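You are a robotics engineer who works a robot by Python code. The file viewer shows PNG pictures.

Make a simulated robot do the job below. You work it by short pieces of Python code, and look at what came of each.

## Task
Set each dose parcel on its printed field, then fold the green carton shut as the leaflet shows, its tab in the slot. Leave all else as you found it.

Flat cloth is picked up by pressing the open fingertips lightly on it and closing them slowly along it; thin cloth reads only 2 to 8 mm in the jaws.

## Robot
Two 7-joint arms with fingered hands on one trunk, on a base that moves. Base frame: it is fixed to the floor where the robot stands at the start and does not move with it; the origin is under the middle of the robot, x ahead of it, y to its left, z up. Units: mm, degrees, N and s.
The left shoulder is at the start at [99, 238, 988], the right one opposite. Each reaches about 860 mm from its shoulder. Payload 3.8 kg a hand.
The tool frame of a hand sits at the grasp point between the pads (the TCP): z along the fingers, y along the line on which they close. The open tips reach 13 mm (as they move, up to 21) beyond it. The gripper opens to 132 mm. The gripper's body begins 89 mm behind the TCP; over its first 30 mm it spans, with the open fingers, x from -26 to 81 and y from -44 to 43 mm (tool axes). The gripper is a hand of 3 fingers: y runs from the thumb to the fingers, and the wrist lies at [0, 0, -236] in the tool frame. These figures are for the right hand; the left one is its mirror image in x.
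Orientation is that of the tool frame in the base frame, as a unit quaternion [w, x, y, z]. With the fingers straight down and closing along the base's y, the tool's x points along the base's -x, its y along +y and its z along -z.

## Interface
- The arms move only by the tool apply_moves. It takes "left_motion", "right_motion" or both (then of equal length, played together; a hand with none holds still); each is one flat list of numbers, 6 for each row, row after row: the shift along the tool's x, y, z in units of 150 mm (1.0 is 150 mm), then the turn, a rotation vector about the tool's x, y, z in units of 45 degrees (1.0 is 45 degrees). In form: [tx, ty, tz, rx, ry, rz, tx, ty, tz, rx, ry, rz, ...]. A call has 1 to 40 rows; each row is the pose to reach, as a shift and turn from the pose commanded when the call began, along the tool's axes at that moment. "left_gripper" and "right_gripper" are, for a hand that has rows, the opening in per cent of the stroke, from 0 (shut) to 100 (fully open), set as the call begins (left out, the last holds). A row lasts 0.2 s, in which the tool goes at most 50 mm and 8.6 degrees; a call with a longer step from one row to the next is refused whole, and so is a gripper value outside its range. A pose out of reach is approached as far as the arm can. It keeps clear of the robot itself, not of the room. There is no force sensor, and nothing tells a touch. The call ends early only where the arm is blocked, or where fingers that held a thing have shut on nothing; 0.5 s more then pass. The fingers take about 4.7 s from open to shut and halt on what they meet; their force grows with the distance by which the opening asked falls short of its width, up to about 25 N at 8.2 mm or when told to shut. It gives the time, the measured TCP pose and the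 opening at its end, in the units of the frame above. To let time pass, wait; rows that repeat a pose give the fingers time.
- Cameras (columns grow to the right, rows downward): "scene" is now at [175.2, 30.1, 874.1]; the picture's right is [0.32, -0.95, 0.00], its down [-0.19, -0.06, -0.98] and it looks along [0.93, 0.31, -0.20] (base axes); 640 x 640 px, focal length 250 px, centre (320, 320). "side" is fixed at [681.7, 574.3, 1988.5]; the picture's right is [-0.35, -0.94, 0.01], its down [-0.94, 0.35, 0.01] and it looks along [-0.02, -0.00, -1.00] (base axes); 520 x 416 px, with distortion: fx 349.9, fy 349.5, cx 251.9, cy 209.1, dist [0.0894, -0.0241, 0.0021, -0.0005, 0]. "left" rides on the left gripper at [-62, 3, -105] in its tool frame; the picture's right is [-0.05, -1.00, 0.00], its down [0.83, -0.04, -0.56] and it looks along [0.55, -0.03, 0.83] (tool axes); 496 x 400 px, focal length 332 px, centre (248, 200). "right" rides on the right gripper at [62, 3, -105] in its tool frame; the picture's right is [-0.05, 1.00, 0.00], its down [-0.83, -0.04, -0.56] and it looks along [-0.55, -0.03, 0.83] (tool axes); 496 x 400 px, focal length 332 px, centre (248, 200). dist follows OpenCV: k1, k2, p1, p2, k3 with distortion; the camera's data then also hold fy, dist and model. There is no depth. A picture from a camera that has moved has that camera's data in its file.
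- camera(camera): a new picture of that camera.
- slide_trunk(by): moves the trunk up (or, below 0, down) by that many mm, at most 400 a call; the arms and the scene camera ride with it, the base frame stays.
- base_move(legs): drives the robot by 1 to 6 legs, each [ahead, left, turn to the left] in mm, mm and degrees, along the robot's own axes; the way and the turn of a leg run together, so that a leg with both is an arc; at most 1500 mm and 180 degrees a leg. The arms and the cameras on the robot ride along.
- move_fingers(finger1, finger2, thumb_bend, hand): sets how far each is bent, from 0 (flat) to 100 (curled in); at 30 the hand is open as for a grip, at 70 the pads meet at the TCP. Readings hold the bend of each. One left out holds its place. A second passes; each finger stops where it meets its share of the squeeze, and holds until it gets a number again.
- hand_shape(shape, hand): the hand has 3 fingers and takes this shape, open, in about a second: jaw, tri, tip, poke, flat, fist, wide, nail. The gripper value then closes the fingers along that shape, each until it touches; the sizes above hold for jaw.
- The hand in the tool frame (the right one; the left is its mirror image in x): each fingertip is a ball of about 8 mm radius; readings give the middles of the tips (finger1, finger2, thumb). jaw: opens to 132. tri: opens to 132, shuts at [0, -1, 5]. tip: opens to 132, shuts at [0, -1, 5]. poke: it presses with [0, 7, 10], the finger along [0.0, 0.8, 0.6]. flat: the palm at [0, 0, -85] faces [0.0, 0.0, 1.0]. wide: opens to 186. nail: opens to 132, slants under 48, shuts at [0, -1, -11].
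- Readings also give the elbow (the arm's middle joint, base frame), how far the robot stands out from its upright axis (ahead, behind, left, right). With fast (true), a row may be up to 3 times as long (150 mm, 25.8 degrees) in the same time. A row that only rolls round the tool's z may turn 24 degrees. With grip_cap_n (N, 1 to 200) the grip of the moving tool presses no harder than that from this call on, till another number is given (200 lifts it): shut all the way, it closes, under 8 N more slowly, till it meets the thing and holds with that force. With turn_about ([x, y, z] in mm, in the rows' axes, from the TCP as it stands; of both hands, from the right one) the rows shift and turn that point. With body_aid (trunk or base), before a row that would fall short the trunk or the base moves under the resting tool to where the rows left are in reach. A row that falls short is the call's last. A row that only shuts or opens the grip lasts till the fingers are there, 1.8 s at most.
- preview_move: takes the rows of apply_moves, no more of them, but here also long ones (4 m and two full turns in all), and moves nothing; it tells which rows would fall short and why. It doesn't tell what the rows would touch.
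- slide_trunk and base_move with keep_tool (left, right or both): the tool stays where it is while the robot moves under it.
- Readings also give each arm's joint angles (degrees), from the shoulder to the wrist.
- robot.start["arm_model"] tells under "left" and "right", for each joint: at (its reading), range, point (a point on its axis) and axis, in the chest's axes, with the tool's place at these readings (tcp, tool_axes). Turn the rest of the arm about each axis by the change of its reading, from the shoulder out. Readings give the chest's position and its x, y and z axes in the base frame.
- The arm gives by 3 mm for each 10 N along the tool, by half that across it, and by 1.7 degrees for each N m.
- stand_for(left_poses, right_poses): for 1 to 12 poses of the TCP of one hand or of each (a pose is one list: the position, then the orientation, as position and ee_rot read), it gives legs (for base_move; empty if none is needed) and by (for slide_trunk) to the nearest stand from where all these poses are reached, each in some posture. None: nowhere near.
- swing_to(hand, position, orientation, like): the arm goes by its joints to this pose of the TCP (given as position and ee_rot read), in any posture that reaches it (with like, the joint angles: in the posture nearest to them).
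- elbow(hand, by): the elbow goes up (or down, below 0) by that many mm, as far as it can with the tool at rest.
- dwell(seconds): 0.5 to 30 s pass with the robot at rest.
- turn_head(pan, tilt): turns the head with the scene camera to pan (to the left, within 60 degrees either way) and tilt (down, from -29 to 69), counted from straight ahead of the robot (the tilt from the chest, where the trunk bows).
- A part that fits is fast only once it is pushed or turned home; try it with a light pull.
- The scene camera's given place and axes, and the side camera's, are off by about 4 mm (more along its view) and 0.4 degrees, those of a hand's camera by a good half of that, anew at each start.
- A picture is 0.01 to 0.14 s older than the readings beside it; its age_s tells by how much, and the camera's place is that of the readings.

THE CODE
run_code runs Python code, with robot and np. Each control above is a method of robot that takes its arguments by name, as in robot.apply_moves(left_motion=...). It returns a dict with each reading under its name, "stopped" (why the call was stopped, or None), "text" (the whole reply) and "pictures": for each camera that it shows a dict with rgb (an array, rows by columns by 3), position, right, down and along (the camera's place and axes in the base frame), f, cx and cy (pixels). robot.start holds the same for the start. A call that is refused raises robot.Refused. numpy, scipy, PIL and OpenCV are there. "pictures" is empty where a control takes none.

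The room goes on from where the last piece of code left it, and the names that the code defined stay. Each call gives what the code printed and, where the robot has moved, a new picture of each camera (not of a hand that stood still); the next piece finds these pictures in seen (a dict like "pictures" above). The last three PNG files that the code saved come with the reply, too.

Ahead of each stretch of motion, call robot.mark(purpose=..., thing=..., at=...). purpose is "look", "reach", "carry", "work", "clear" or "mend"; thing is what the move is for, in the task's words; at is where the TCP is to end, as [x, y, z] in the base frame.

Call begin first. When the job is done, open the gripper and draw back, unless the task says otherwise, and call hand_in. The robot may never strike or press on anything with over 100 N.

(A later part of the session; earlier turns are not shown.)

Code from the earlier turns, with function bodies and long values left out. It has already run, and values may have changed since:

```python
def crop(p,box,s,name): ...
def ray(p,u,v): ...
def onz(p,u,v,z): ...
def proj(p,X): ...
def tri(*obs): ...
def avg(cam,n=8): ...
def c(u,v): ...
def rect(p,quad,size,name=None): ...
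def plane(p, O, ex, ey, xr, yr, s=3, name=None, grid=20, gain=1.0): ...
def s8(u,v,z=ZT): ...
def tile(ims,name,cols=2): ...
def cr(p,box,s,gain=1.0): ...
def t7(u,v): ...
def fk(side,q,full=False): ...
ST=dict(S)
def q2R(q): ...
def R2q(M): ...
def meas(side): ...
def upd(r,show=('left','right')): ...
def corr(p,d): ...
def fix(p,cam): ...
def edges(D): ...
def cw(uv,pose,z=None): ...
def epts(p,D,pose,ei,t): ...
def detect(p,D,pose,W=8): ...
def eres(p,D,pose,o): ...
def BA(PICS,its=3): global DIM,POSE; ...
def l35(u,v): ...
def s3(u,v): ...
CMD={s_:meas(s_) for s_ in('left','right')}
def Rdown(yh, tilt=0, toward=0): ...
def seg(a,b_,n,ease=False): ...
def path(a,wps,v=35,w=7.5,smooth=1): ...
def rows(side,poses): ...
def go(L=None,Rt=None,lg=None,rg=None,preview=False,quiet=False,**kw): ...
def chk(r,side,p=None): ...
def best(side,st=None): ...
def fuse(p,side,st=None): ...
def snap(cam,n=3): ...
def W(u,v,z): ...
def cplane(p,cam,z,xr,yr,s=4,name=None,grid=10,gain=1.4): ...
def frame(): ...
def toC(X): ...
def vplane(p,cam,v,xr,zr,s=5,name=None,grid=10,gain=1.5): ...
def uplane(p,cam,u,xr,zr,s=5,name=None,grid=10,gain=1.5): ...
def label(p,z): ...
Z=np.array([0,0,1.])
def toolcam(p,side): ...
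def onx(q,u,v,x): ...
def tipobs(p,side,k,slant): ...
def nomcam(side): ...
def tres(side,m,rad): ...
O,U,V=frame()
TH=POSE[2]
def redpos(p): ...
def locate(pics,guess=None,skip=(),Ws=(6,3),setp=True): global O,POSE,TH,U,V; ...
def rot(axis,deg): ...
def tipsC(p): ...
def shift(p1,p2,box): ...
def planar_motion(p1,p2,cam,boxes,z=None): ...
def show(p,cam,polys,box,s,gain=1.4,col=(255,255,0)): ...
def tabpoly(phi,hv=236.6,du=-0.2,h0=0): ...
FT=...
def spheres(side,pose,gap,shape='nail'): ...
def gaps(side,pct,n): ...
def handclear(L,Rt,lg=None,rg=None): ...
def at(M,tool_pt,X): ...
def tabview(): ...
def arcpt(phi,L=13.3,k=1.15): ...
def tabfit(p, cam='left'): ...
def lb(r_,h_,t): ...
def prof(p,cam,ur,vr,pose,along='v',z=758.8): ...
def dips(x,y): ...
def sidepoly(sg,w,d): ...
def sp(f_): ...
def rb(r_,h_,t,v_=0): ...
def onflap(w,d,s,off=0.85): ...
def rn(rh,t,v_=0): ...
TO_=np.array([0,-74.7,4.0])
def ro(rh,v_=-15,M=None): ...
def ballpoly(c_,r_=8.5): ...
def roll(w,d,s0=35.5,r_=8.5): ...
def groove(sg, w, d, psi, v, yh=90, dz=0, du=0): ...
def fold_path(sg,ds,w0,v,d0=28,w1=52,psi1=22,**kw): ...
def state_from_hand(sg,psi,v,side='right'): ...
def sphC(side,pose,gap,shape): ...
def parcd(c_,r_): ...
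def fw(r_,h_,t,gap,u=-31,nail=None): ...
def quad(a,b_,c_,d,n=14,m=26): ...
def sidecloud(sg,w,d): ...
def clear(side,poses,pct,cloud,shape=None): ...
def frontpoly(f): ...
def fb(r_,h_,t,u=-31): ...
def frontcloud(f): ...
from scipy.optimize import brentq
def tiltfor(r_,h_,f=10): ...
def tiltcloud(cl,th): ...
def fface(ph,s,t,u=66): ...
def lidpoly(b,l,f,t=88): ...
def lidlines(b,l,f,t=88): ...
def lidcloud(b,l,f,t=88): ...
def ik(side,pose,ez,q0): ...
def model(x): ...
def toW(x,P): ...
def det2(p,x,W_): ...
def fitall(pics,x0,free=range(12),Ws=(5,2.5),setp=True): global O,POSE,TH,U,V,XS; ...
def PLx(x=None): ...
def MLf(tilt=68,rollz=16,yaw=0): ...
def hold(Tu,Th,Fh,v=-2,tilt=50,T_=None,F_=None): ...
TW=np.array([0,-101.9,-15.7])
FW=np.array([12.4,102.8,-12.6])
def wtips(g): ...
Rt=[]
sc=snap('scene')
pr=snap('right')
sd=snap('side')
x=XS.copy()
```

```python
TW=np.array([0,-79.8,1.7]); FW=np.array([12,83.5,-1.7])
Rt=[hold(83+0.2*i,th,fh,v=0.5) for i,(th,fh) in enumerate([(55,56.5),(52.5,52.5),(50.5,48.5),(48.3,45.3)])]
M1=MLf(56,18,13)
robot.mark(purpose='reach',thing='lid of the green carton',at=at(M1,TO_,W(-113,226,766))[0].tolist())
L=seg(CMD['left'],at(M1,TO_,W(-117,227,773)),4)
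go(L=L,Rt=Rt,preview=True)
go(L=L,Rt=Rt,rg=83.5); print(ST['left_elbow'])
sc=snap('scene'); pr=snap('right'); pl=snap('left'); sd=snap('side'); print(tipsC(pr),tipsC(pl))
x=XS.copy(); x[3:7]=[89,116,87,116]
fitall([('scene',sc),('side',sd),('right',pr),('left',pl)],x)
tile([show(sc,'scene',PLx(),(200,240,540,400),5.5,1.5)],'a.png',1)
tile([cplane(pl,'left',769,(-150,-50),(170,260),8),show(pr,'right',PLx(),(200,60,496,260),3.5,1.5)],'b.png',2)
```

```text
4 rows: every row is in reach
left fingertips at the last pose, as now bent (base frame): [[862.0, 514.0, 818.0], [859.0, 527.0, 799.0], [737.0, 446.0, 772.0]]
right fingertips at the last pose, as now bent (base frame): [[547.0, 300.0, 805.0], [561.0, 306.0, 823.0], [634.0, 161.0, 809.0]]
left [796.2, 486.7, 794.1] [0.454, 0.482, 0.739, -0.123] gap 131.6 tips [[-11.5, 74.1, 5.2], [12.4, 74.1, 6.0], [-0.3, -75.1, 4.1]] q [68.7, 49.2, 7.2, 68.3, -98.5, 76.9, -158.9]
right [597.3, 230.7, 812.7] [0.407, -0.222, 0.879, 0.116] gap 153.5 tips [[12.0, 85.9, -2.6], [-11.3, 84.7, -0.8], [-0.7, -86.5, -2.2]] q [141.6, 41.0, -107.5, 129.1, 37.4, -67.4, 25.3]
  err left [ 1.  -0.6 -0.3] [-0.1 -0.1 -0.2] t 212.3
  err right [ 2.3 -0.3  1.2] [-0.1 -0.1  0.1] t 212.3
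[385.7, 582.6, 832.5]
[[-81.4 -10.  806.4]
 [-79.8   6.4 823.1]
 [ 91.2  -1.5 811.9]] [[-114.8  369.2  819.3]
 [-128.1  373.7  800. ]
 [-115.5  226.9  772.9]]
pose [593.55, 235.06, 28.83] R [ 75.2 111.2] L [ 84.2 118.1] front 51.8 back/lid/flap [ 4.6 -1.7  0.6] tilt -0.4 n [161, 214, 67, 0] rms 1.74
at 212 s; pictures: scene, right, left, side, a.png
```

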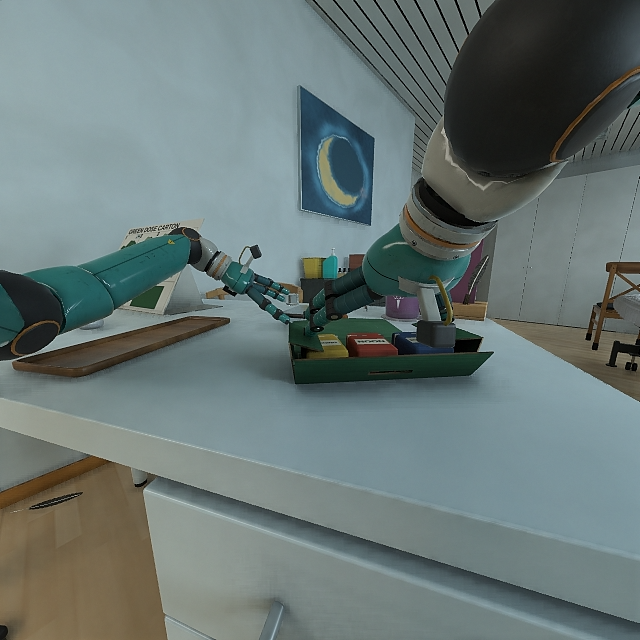

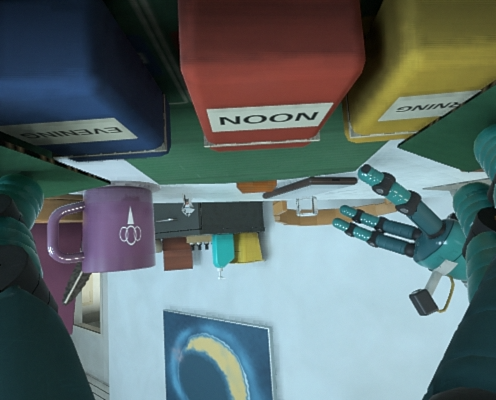

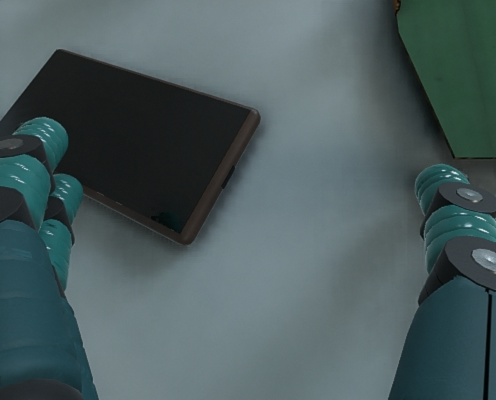

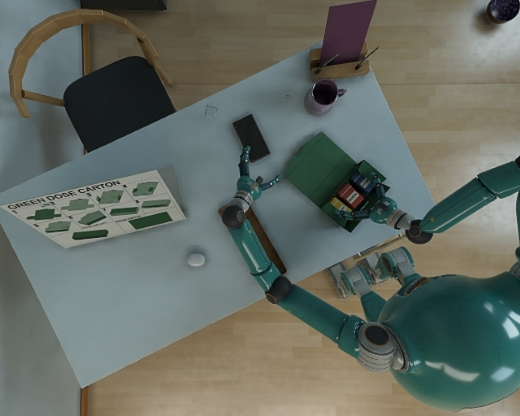

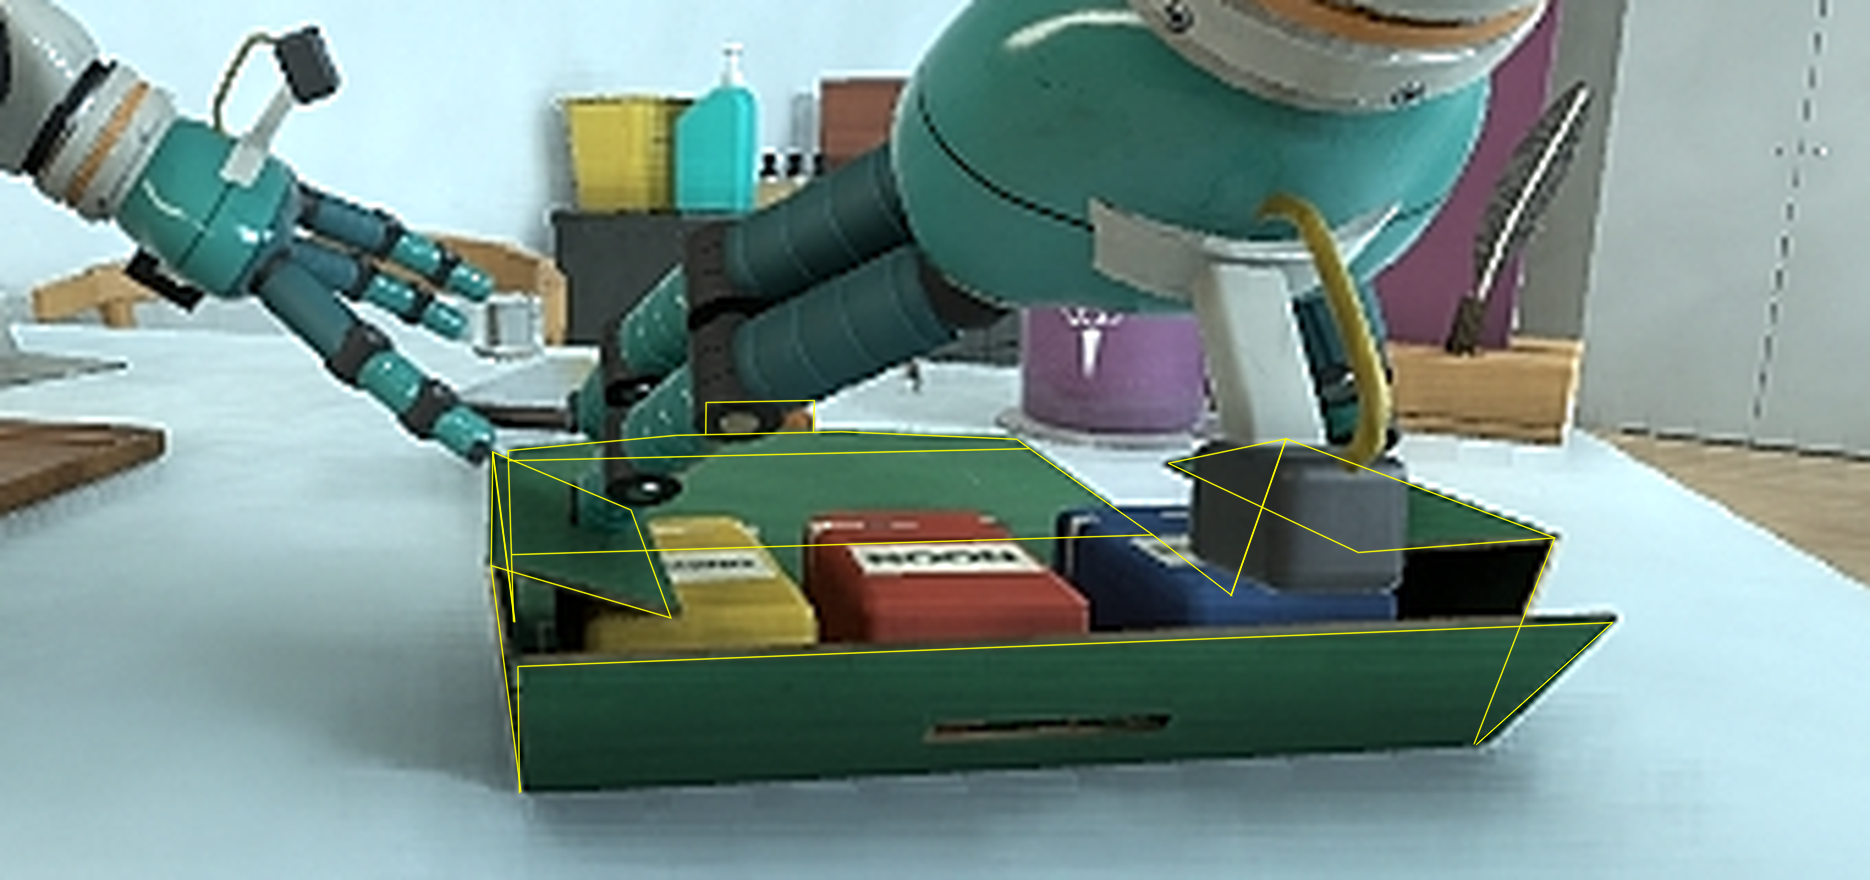

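```python
TW=np.array([0,-80.3,1.5]); FW=np.array([12,80,1.5])
robot.mark(purpose='work',thing='side walls and dust flaps of the green carton',at=hold(80.5,48,46,v=-1)[0].tolist())
go(Rt=seg(CMD['right'],hold(80.5,49,47,v=-1),3)+[hold(80.5,47.5,45,v=-1)],rg=76.5)
robot.mark(purpose='reach',thing='lid of the green carton',at=at(M1,TO_,W(-113,226,766))[0].tolist())
upd(robot.elbow(hand='left',by=65),show=('left','right')); print(ST['left_elbow'])
sc=snap('scene'); pr=snap('right'); pl=snap('left'); sd=snap('side'); print(tipsC(pr),tipsC(pl))
x=XS.copy(); x[3:7]=[87,114,88,116]
fitall([('scene',sc),('side',sd),('right',pr),('left',pl)],x)
tile([show(sc,'scene',PLx(),(200,240,540,400),5.5,1.5)],'a.png',1)
tile([cplane(pl,'left',769,(-150,-50),(170,260),8),show(pr,'right',PLx(),(200,60,496,260),3.5,1.5)],'b.png',1)
```

```text
STOPPED: stopped in row 4 (right hand): the held thing left the tool; the commanded pose is now the measured one
right [593.0, 233.4, 809.7] [0.405, -0.216, 0.88, 0.125] gap 127.3 tips [[11.6, 79.0, 3.1], [-12.1, 76.0, 2.8], [-0.4, -77.2, 3.5]] q [140.9, 40.9, -106.9, 129.3, 36.7, -67.6, 26.4]
  err right [ 1.2 -0.4 -2.3] [ 0.2  0.  -0. ] t 213.4
6, 26.4]
right_elbow: [525.3, -99.1, 1117.6]
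right joints allow a turn about the tool's z of: [260.0, -230.0]
trunk travel left (down, up): [-298.0, 184.0]
robot x, y, heading: [105.9, 140.4, 3.5]
stands out: [791.0, 290.0, 519.0, 340.0]
chest position: [159.3, 140.1, 999.8]
chest axes: [[0.8403, 0.051, -0.5396], [-0.0605, 0.9982, 0.0001], [0.5387, 0.0326, 0.8419]]
head pan, tilt: [18.6, 11.8]
stopped in row 4 (right hand): the held thing left the tool; the commanded pose is now the measured one
left [796.3, 486.3, 793.8] [0.455, 0.481, 0.739, -0.123] gap 131.6 tips [[-11.5, 74.1, 5.2], [12.4, 74.1, 6.0], [-0.3, -75.1, 4.1]] q [71.0, 65.6, -20.7, 68.4, -72.4, 58.9, -160.6]
right [592.7, 233.4, 810.0] [0.405, -0.217, 0.879, 0.127] gap 143.7 tips [[11.8, 78.4, 2.3], [-11.8, 79.0, 2.4], [0.2, -80.5, 0.5]] q [140.9, 40.9, -106.9, 129.3, 36.6, -67.5, 26.3]
[370.7, 632.1, 892.8]
[[-77.8  -7.2 803.7]
 [-77.6   8.  821.8]
 [ 81.4  -0.9 806.3]] [[-114.2  369.1  819.1]
 [-127.5  373.6  799.7]
 [-114.6  226.9  772.6]]
pose [593.35, 235.33, 28.61] R [ 65.8 160.8] L [ 89.7 130.1] front 51.7 back/lid/flap [ 3.3 -0.2  0.9] tilt -0.3 n [123, 206, 55, 0] rms 2.99
at 215 s; pictures: scene, right, side, a.png, b.png
```

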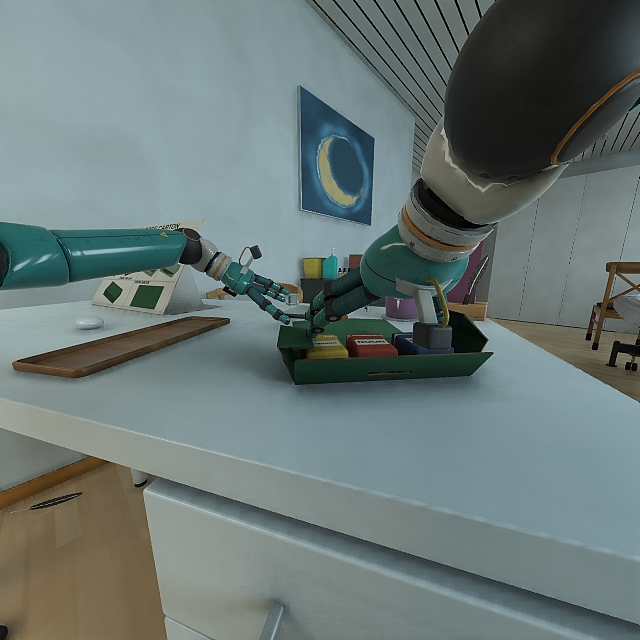

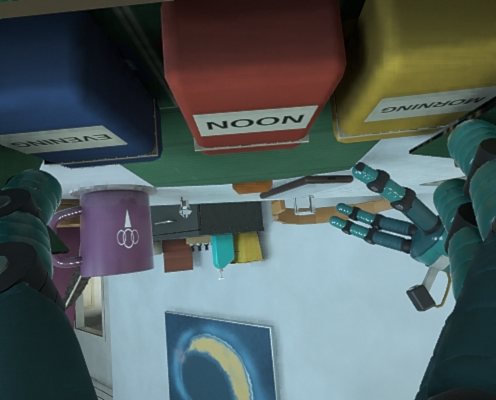

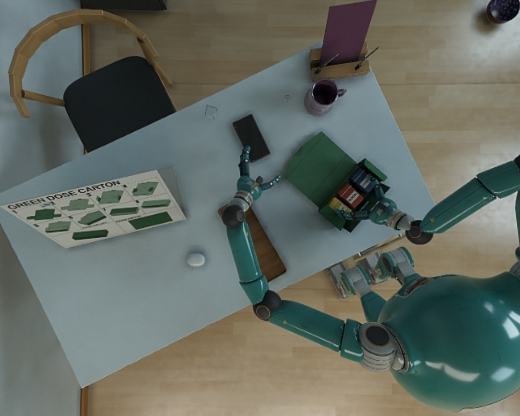

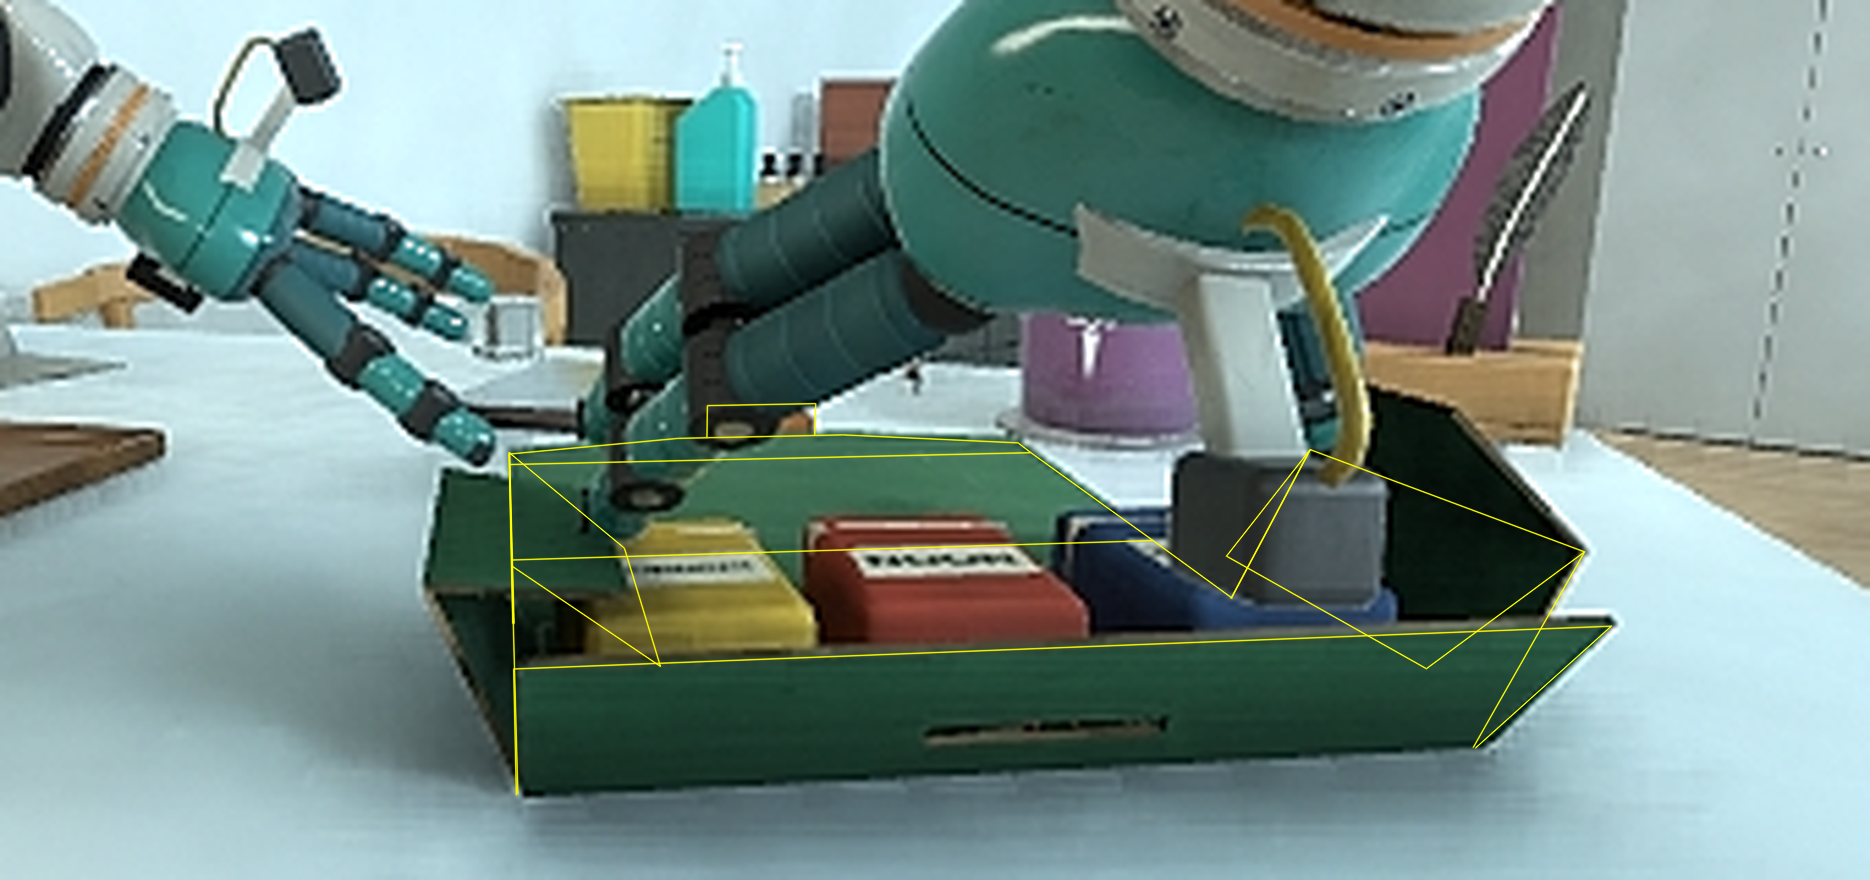

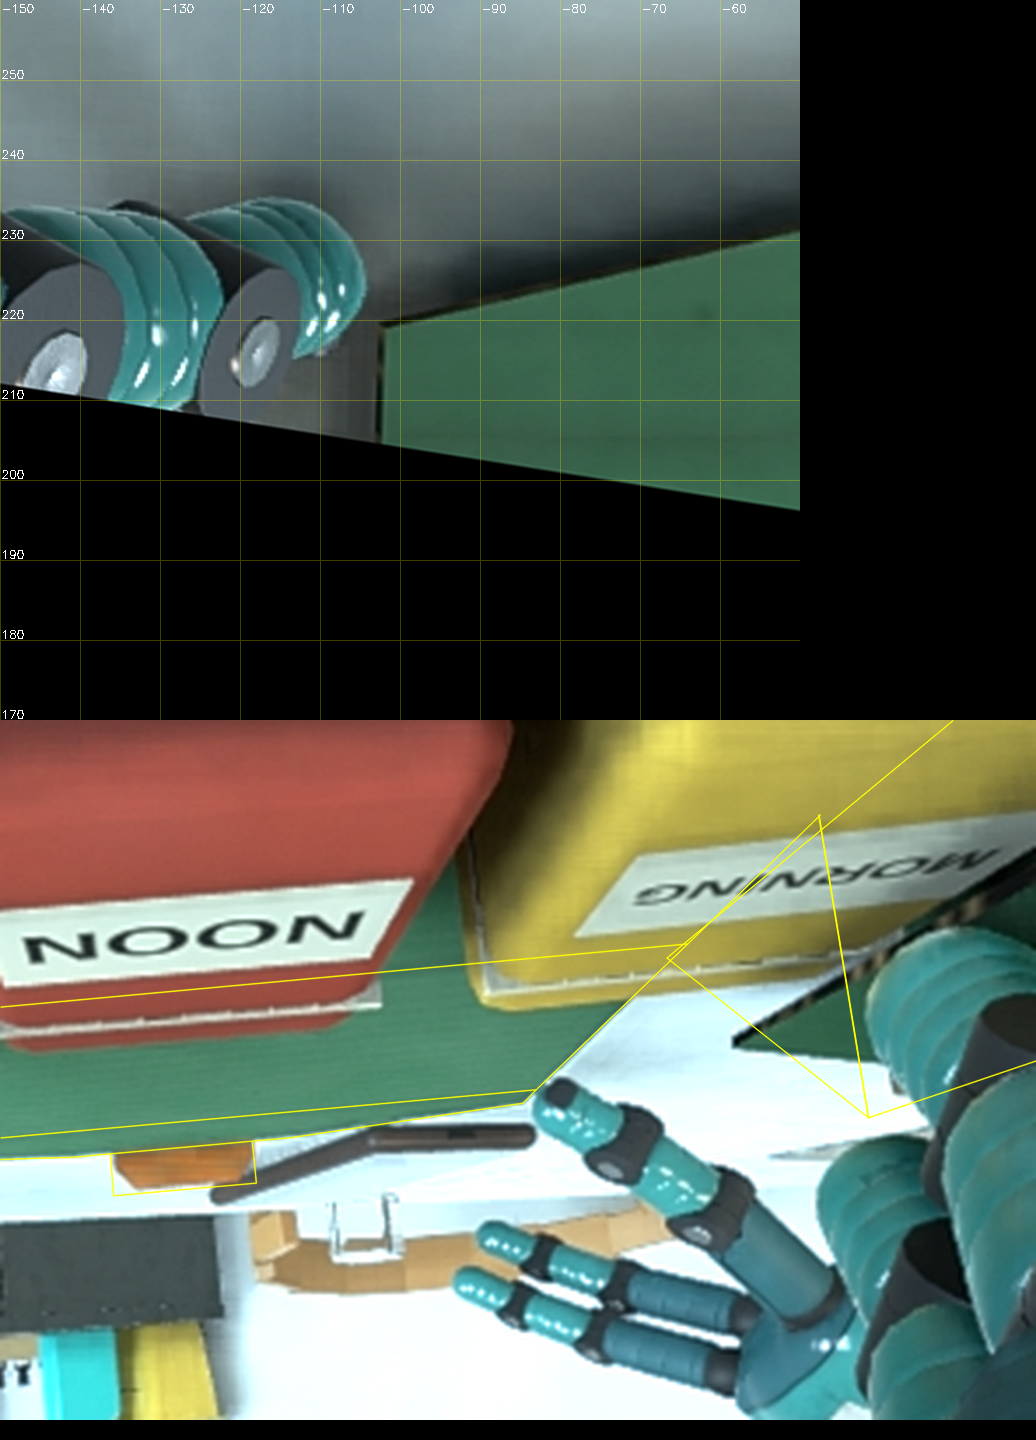

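```python
XS[3:7]=[62,67,68,122]; print(ST['right_bend'])
def eq(u,h,w0,d0,rb_=8.5):
    best_=None
    for w in np.arange(50,112,0.5):
        C=np.array([101.5+47*np.cos(np.radians(w)),-1.2+47*np.sin(np.radians(w))]); q=np.array([u,h])-C; D=np.linalg.norm(q)
        if D<rb_+0.9: continue
        a=np.degrees(np.arctan2(q[1],q[0])+np.arcsin((rb_+.85)/D))%360; d=max(a-w,d0); E=(w-w0)**2+(d-d0)**2; s=np.sqrt(D*D-(rb_+.85)**2)
        if best_ is None or E<best_[0]: best_=(E,w,round(d),round(s,1))
    return best_[1:]
for u in(80,86,92):
    for h in(52,55,58,61,64): print(u,h,'R',eq(u,h,61.6,66.7),'L',eq(u,h-0.9,54,62,7.6))
```

```text
[26.0, 25.0, 24.0]
80 52 R (np.float64(83.5), 103, np.float64(26.0)) L (np.float64(79.5), 105, np.float64(29.5))
80 55 R (np.float64(85.5), 95, np.float64(25.2)) L (np.float64(82.0), 97, np.float64(28.1))
80 58 R (np.float64(84.5), 89, np.float64(27.3)) L (np.float64(82.0), 91, np.float64(29.2))
80 61 R (np.float64(82.5), 85, np.float64(30.3)) L (np.float64(81.0), 87, np.float64(31.3))
80 64 R (np.float64(80.5), 82, np.float64(33.5)) L (np.float64(79.0), 84, np.float64(34.5))
86 52 R (np.float64(79.0), 106, np.float64(23.7)) L (np.float64(75.0), 108, np.float64(27.2))
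86 55 R (np.float64(84.0), 96, np.float64(20.5)) L (np.float64(80.0), 99, np.float64(23.9))
86 58 R (np.float64(84.5), 87, np.float64(21.6)) L (np.float64(82.0), 90, np.float64(23.5))
86 61 R (np.float64(81.5), 83, np.float64(25.8)) L (np.float64(80.5), 85, np.float64(26.3))
86 64 R (np.float64(79.0), 81, np.float64(29.6)) L (np.float64(78.0), 82, np.float64(30.1))
92 52 R (np.float64(74.0), 109, np.float64(21.9)) L (np.float64(70.5), 111, np.float64(25.0))
92 55 R (np.float64(81.5), 97, np.float64(16.7)) L (np.float64(77.0), 100, np.float64(20.5))
92 58 R (np.float64(84.0), 85, np.float64(16.6)) L (np.float64(82.5), 86, np.float64(17.6))
92 61 R (np.float64(80.5), 80, np.float64(21.5)) L (np.float64(79.5), 82, np.float64(22.0))
92 64 R (np.float64(77.5), 78, np.float64(25.9)) L (np.float64(76.5), 79, np.float64(26.3))
at 215 s; pictures: none, as the robot has not moved
```

```python
robot.mark(purpose='mend',thing='right dust flap that slipped',at=W(0,-3,820).tolist())
TW=np.array([0,-80.5,0.5]); FW=np.array([12,78.6,2.3])
go(Rt=[hold(*x,v=-2) for x in[(79,56,50),(76,69,55),(74,82,59)]])
def wt(t): return dict(T_=TW*(1-t)+np.array([0,-101.9,-15.7])*t,F_=FW*(1-t)+np.array([12.4,102.8,-12.6])*t)
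go(Rt=[hold(u,th,fh,v=-2,**wt(t)) for u,th,fh,t in[(80,87,60,.2),(88,88,60,.42),(97,88,60,.65),(106,87,61,.85),(113,86,62,1)]],rg=100)
sc=snap('scene'); pr=snap('right'); print(tipsC(pr))
tile([show(sc,'scene',[sidepoly(1,62,67),sidepoly(-1,78,82)],(200,240,540,400),5.5,1.5)],'a.png',1)
```

```text
right [588.3, 241.5, 838.8] [0.418, -0.24, 0.874, 0.069] gap 142.1 tips [[11.8, 78.4, 2.3], [-11.8, 79.0, 2.4], [0.2, -80.5, 0.5]] q [146.8, 37.1, -105.3, 127.9, 45.9, -71.8, 21.5]
  err right [0.  1.8 2.7] [-0.  0. -0.] t 215.9
right [606.5, 230.6, 829.9] [0.416, -0.236, 0.874, 0.079] gap 185.5 tips [[12.4, 100.9, -12.7], [-12.6, 102.0, -12.5], [-0.1, -102.0, -15.3]] q [144.7, 40.3, -106.7, 127.1, 42.8, -68.7, 20.0]
  err right [-1.4  0.9  0. ] [0.2 0.  0. ] t 217.2
[[-89.6  -8.2 823.1]
 [-91.8   8.  842. ]
 [112.3  -2.2 846.3]]
at 217 s; pictures: scene, right, side, a.png
```

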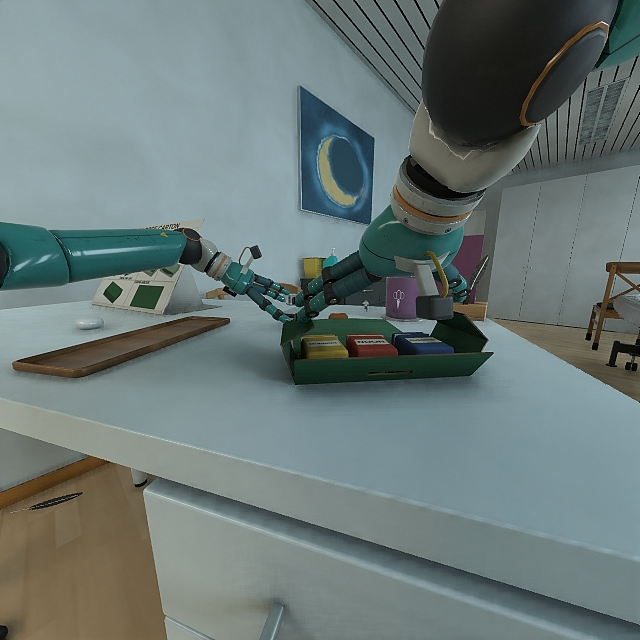

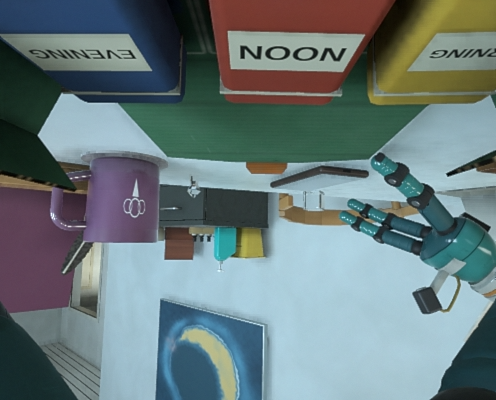

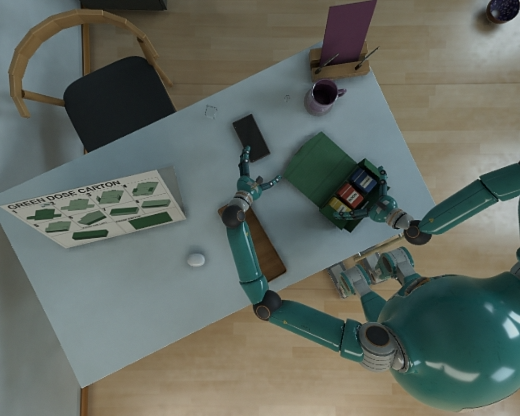

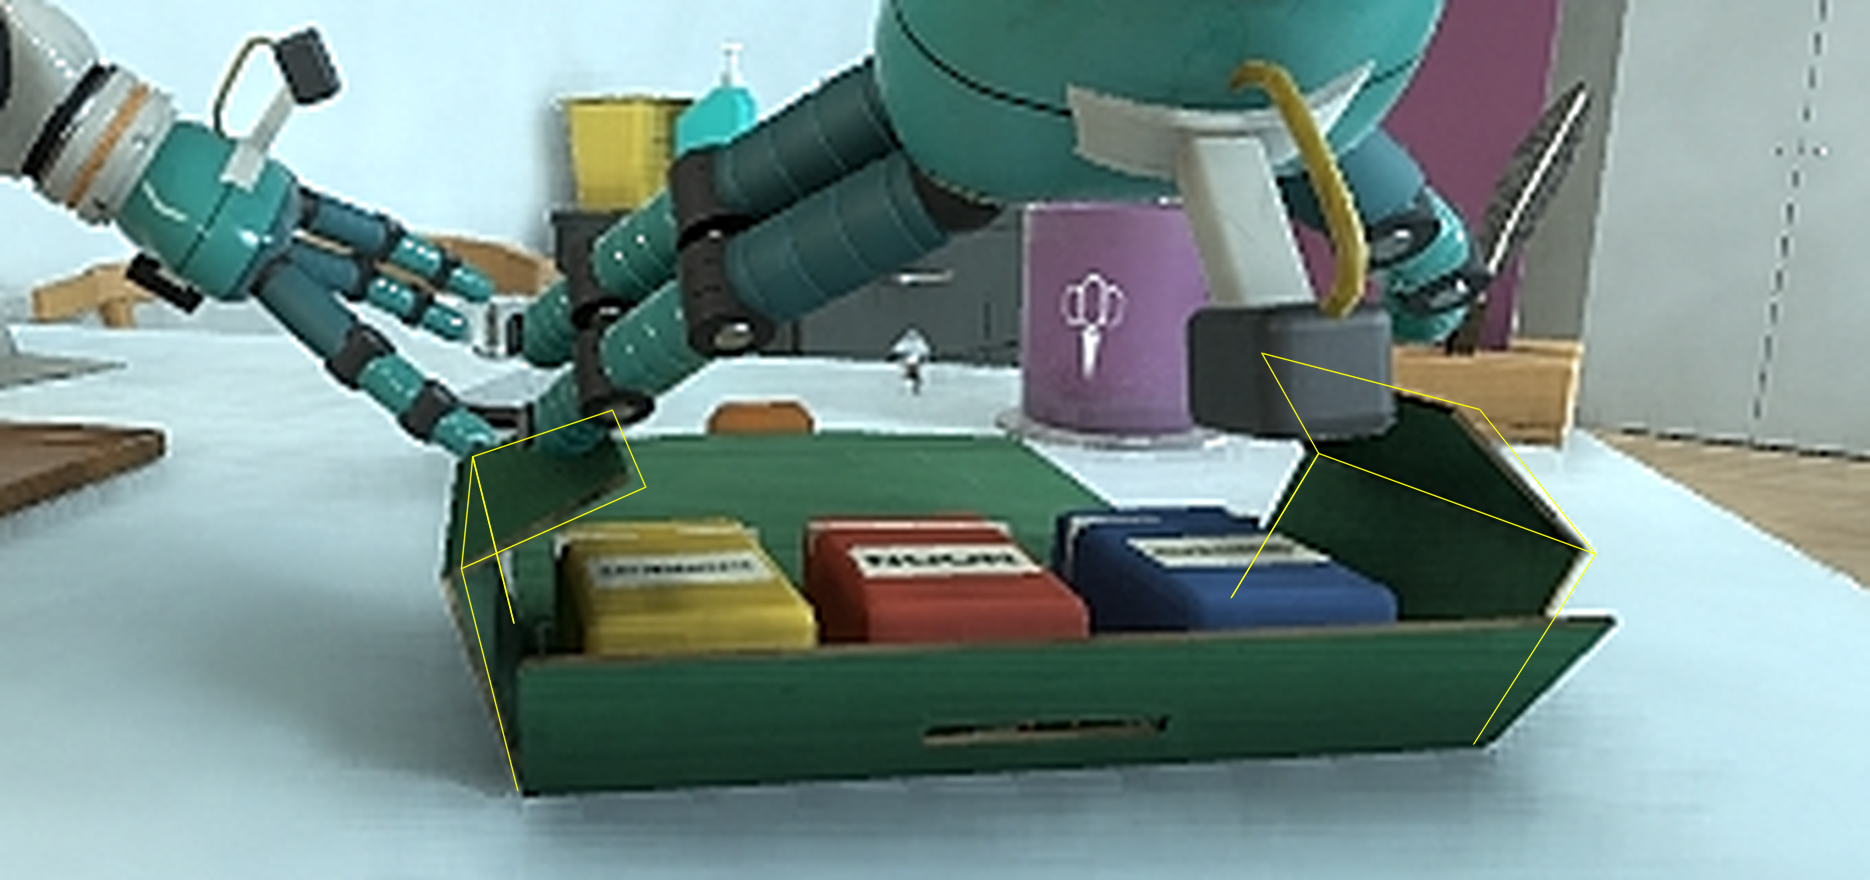

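```python
go(Rt=[hold(u,th,fh,v=-2,**wt(1)) for u,th,fh in[(110,76,63),(104,67,63)]],quiet=True)
go(Rt=[hold(u,th,fh,v=-2,**wt(t)) for u,th,fh,t in[(98,65,63,.8),(93,63,62,.55),(88,61,60,.3),(85,59.5,58.5,.2),(84.5,58,57,.2)]],rg=82)
TW=np.array([0,-85,-1.5]); FW=np.array([12,84,-1.5])
sc=snap('scene'); pr=snap('right'); sd=snap('side'); print(tipsC(pr))
x=XS.copy(); x[3:7]=[85,88,81,91]
fitall([('scene',sc),('side',sd),('right',pr)],x)
tile([show(sc,'scene',PLx(),(200,240,540,400),5.5,1.5)],'a.png',1)
def onlid(b,l,s,off=9.35):
    b_=np.radians(b); A=np.radians(b+l)
    return np.array([50.3,-1.2])+49.5*np.array([np.cos(b_),np.sin(b_)])+s*np.array([np.cos(A),np.sin(A)])+off*np.array([np.sin(A),-np.cos(A)])
for b,l,s in[(10,3,85),(20,8,85),(32,12,85),(42,22,85),(48,35,85),(56,41,85),(65,48,85),(74,54,80),(82,58,70),(84,68,80),(88,85,95)]: print(b,l,onlid(b,l,s))
```

```text
err right [-0.4  0.9  1. ] [-0.1 -0.1 -0.1] t 218.1
right [592.6, 235.8, 822.7] [0.404, -0.21, 0.881, 0.13] gap 157.0 tips [[11.5, 83.0, -0.3], [-11.8, 81.4, 0.3], [-0.1, -80.1, 0.3]] q [141.8, 41.7, -105.6, 129.6, 38.5, -67.4, 25.9]
  err right [-0.7  0.2  1.4] [ 0.2 -0.  -0.2] t 219.6
[[-83.8  -7.8 818.3]
 [-81.1   7.6 835.6]
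 [ 79.5  -0.4 817.1]]
pose [593.77, 235.18, 29.0] R [89.4 91.3] L [85.2 90.8] front 52.0 back/lid/flap [ 3.8 -0.8 -0.2] tilt -0.4 n [193, 203, 87] rms 1.97
10 3 [184.   17.4]
20 8 [176.3  47.4]
32 12 [159.9  77.4]
42 22 [132.8 104.2]
48 35 [103.1 118.8]
56 41 [ 76.9 125.3]
65 48 [ 46.6 125.6]
74 54 [ 22.1 115.2]
82 58 [  9.6 100. ]
84 68 [-10.8  93.8]
88 85 [-41.1  69.1]
at 221 s; pictures: scene, right, side, a.png
```

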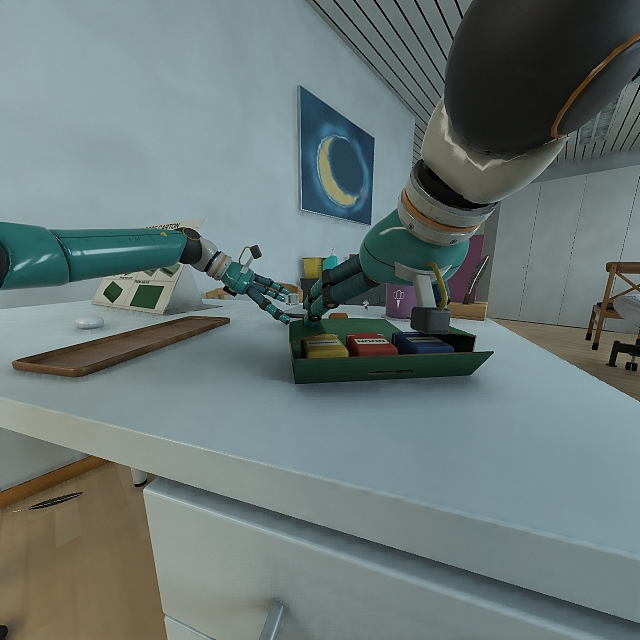

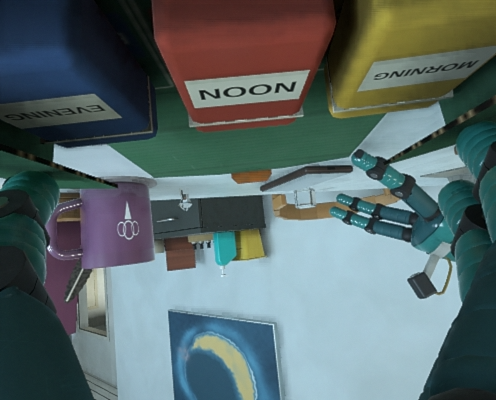

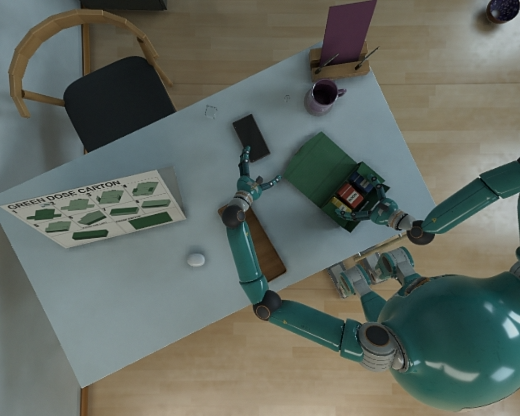

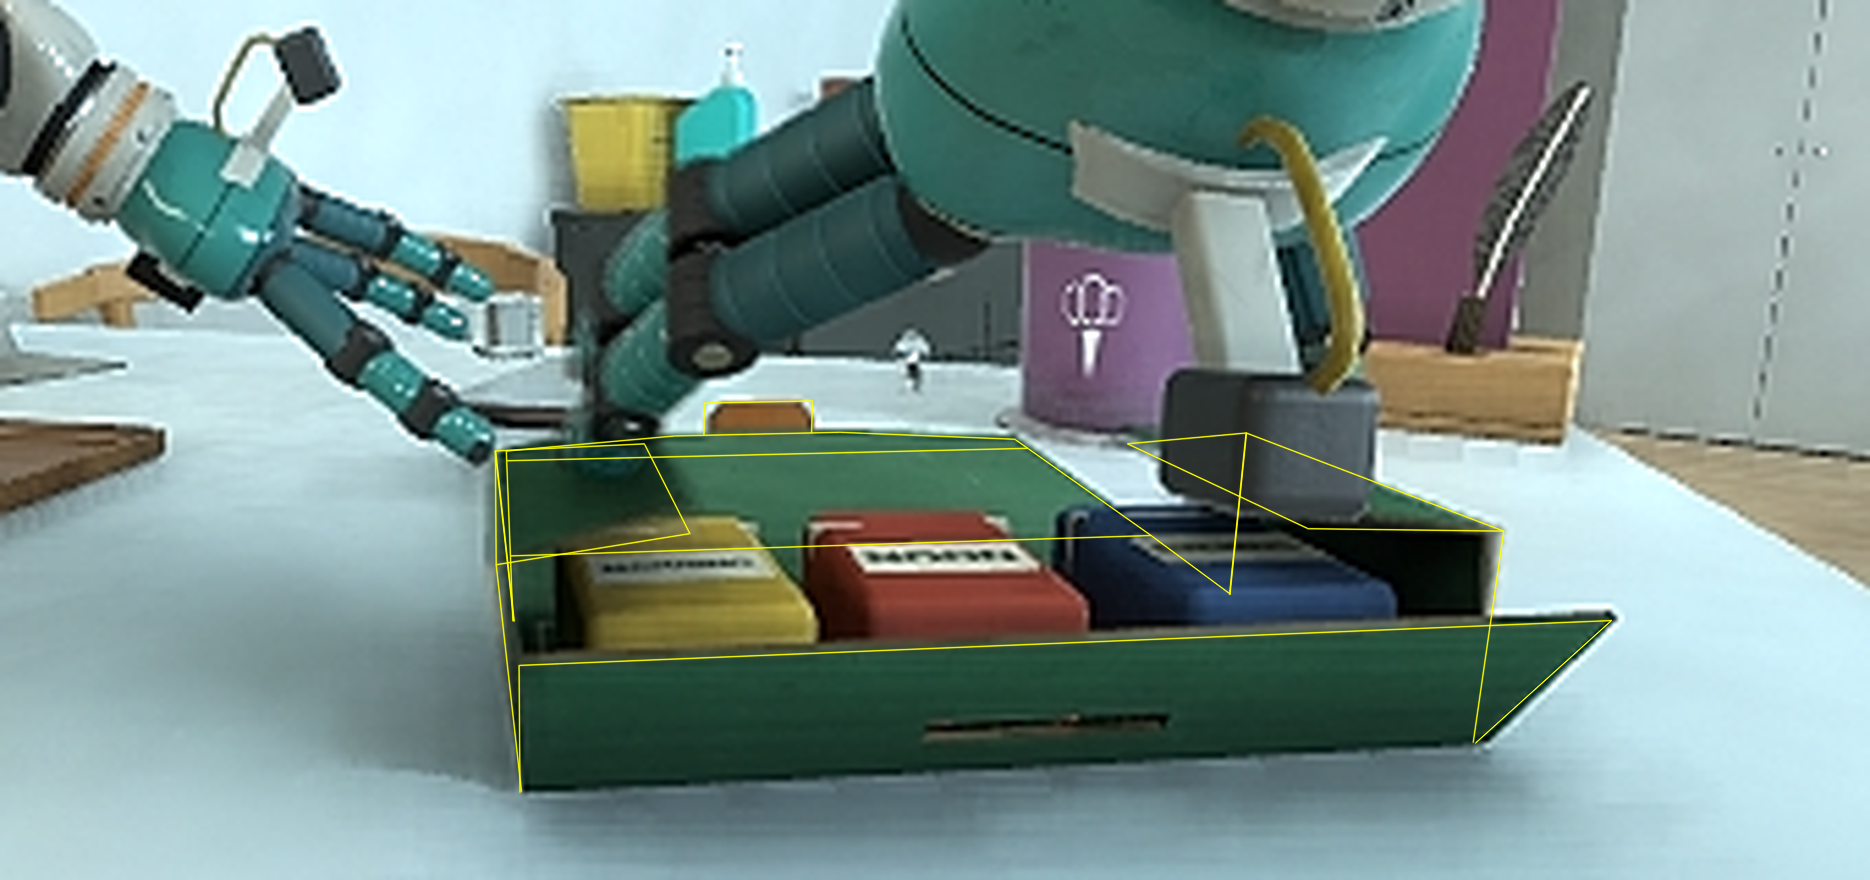

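```python
robot.mark(purpose='work',thing='back wall and lid of the green carton',at=at(MLf(66,16,11),TO_,W(-92,178,800))[0].tolist())
def lt(u,v,z,tilt,rl=17,yaw=13): return at(MLf(tilt,rl,yaw),TO_,W(u,v,z))
L=[lt(-115,226,767,56),lt(-113,219,765.3,57),lt(-110.5,211,765.3,59),lt(-108,203,765.3,61),lt(-105,195,765.5,63),lt(-101.5,189,766.5,65),lt(-97,185,771,66),lt(-93,183,780,66)]
go(L=L,preview=True)
go(L=L); print(ST['left_elbow'])
sc=snap('scene'); pr=snap('right'); pl=snap('left'); sd=snap('side'); print(tipsC(pr),tipsC(pl))
x=XS.copy(); x[8:10]=[13,4]
fitall([('scene',sc),('side',sd),('right',pr)],x)
tile([show(sc,'scene',PLx(),(200,240,540,400),5.5,1.5)],'a.png',1)
```

```text
8 rows: every row is in reach
left fingertips at the last pose, as now bent (base frame): [[828.0, 480.0, 829.0], [828.0, 491.0, 808.0], [710.0, 404.0, 779.0]]
left [766.6, 448.4, 799.5] [0.525, 0.452, 0.706, -0.147] gap 131.9 tips [[-11.5, 74.1, 5.2], [12.4, 74.1, 6.0], [-0.2, -77.4, 2.6]] q [58.5, 65.5, -13.5, 82.8, -68.5, 48.1, -159.0]
  err left [ 1.3 -0.7 -2.1] [-0.1 -0.  -0.3] t 223.1
[327.5, 643.5, 863.9]
[[-85.3  -7.  817.5]
 [-84.5   7.4 837.6]
 [ 83.2  -3.1 818.3]] [[ -99.8  324.7  827.5]
 [-109.7  329.6  806.3]
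 [ -92.7  181.1  778.2]]
pose [593.06, 233.57, 28.35] R [83.  96.2] L [80.1 86.3] front 52.4 back/lid/flap [12.3  2.4  1.6] tilt -0.2 n [134, 175, 64] rms 1.0
at 223 s; pictures: scene, right, left, side, a.png
```

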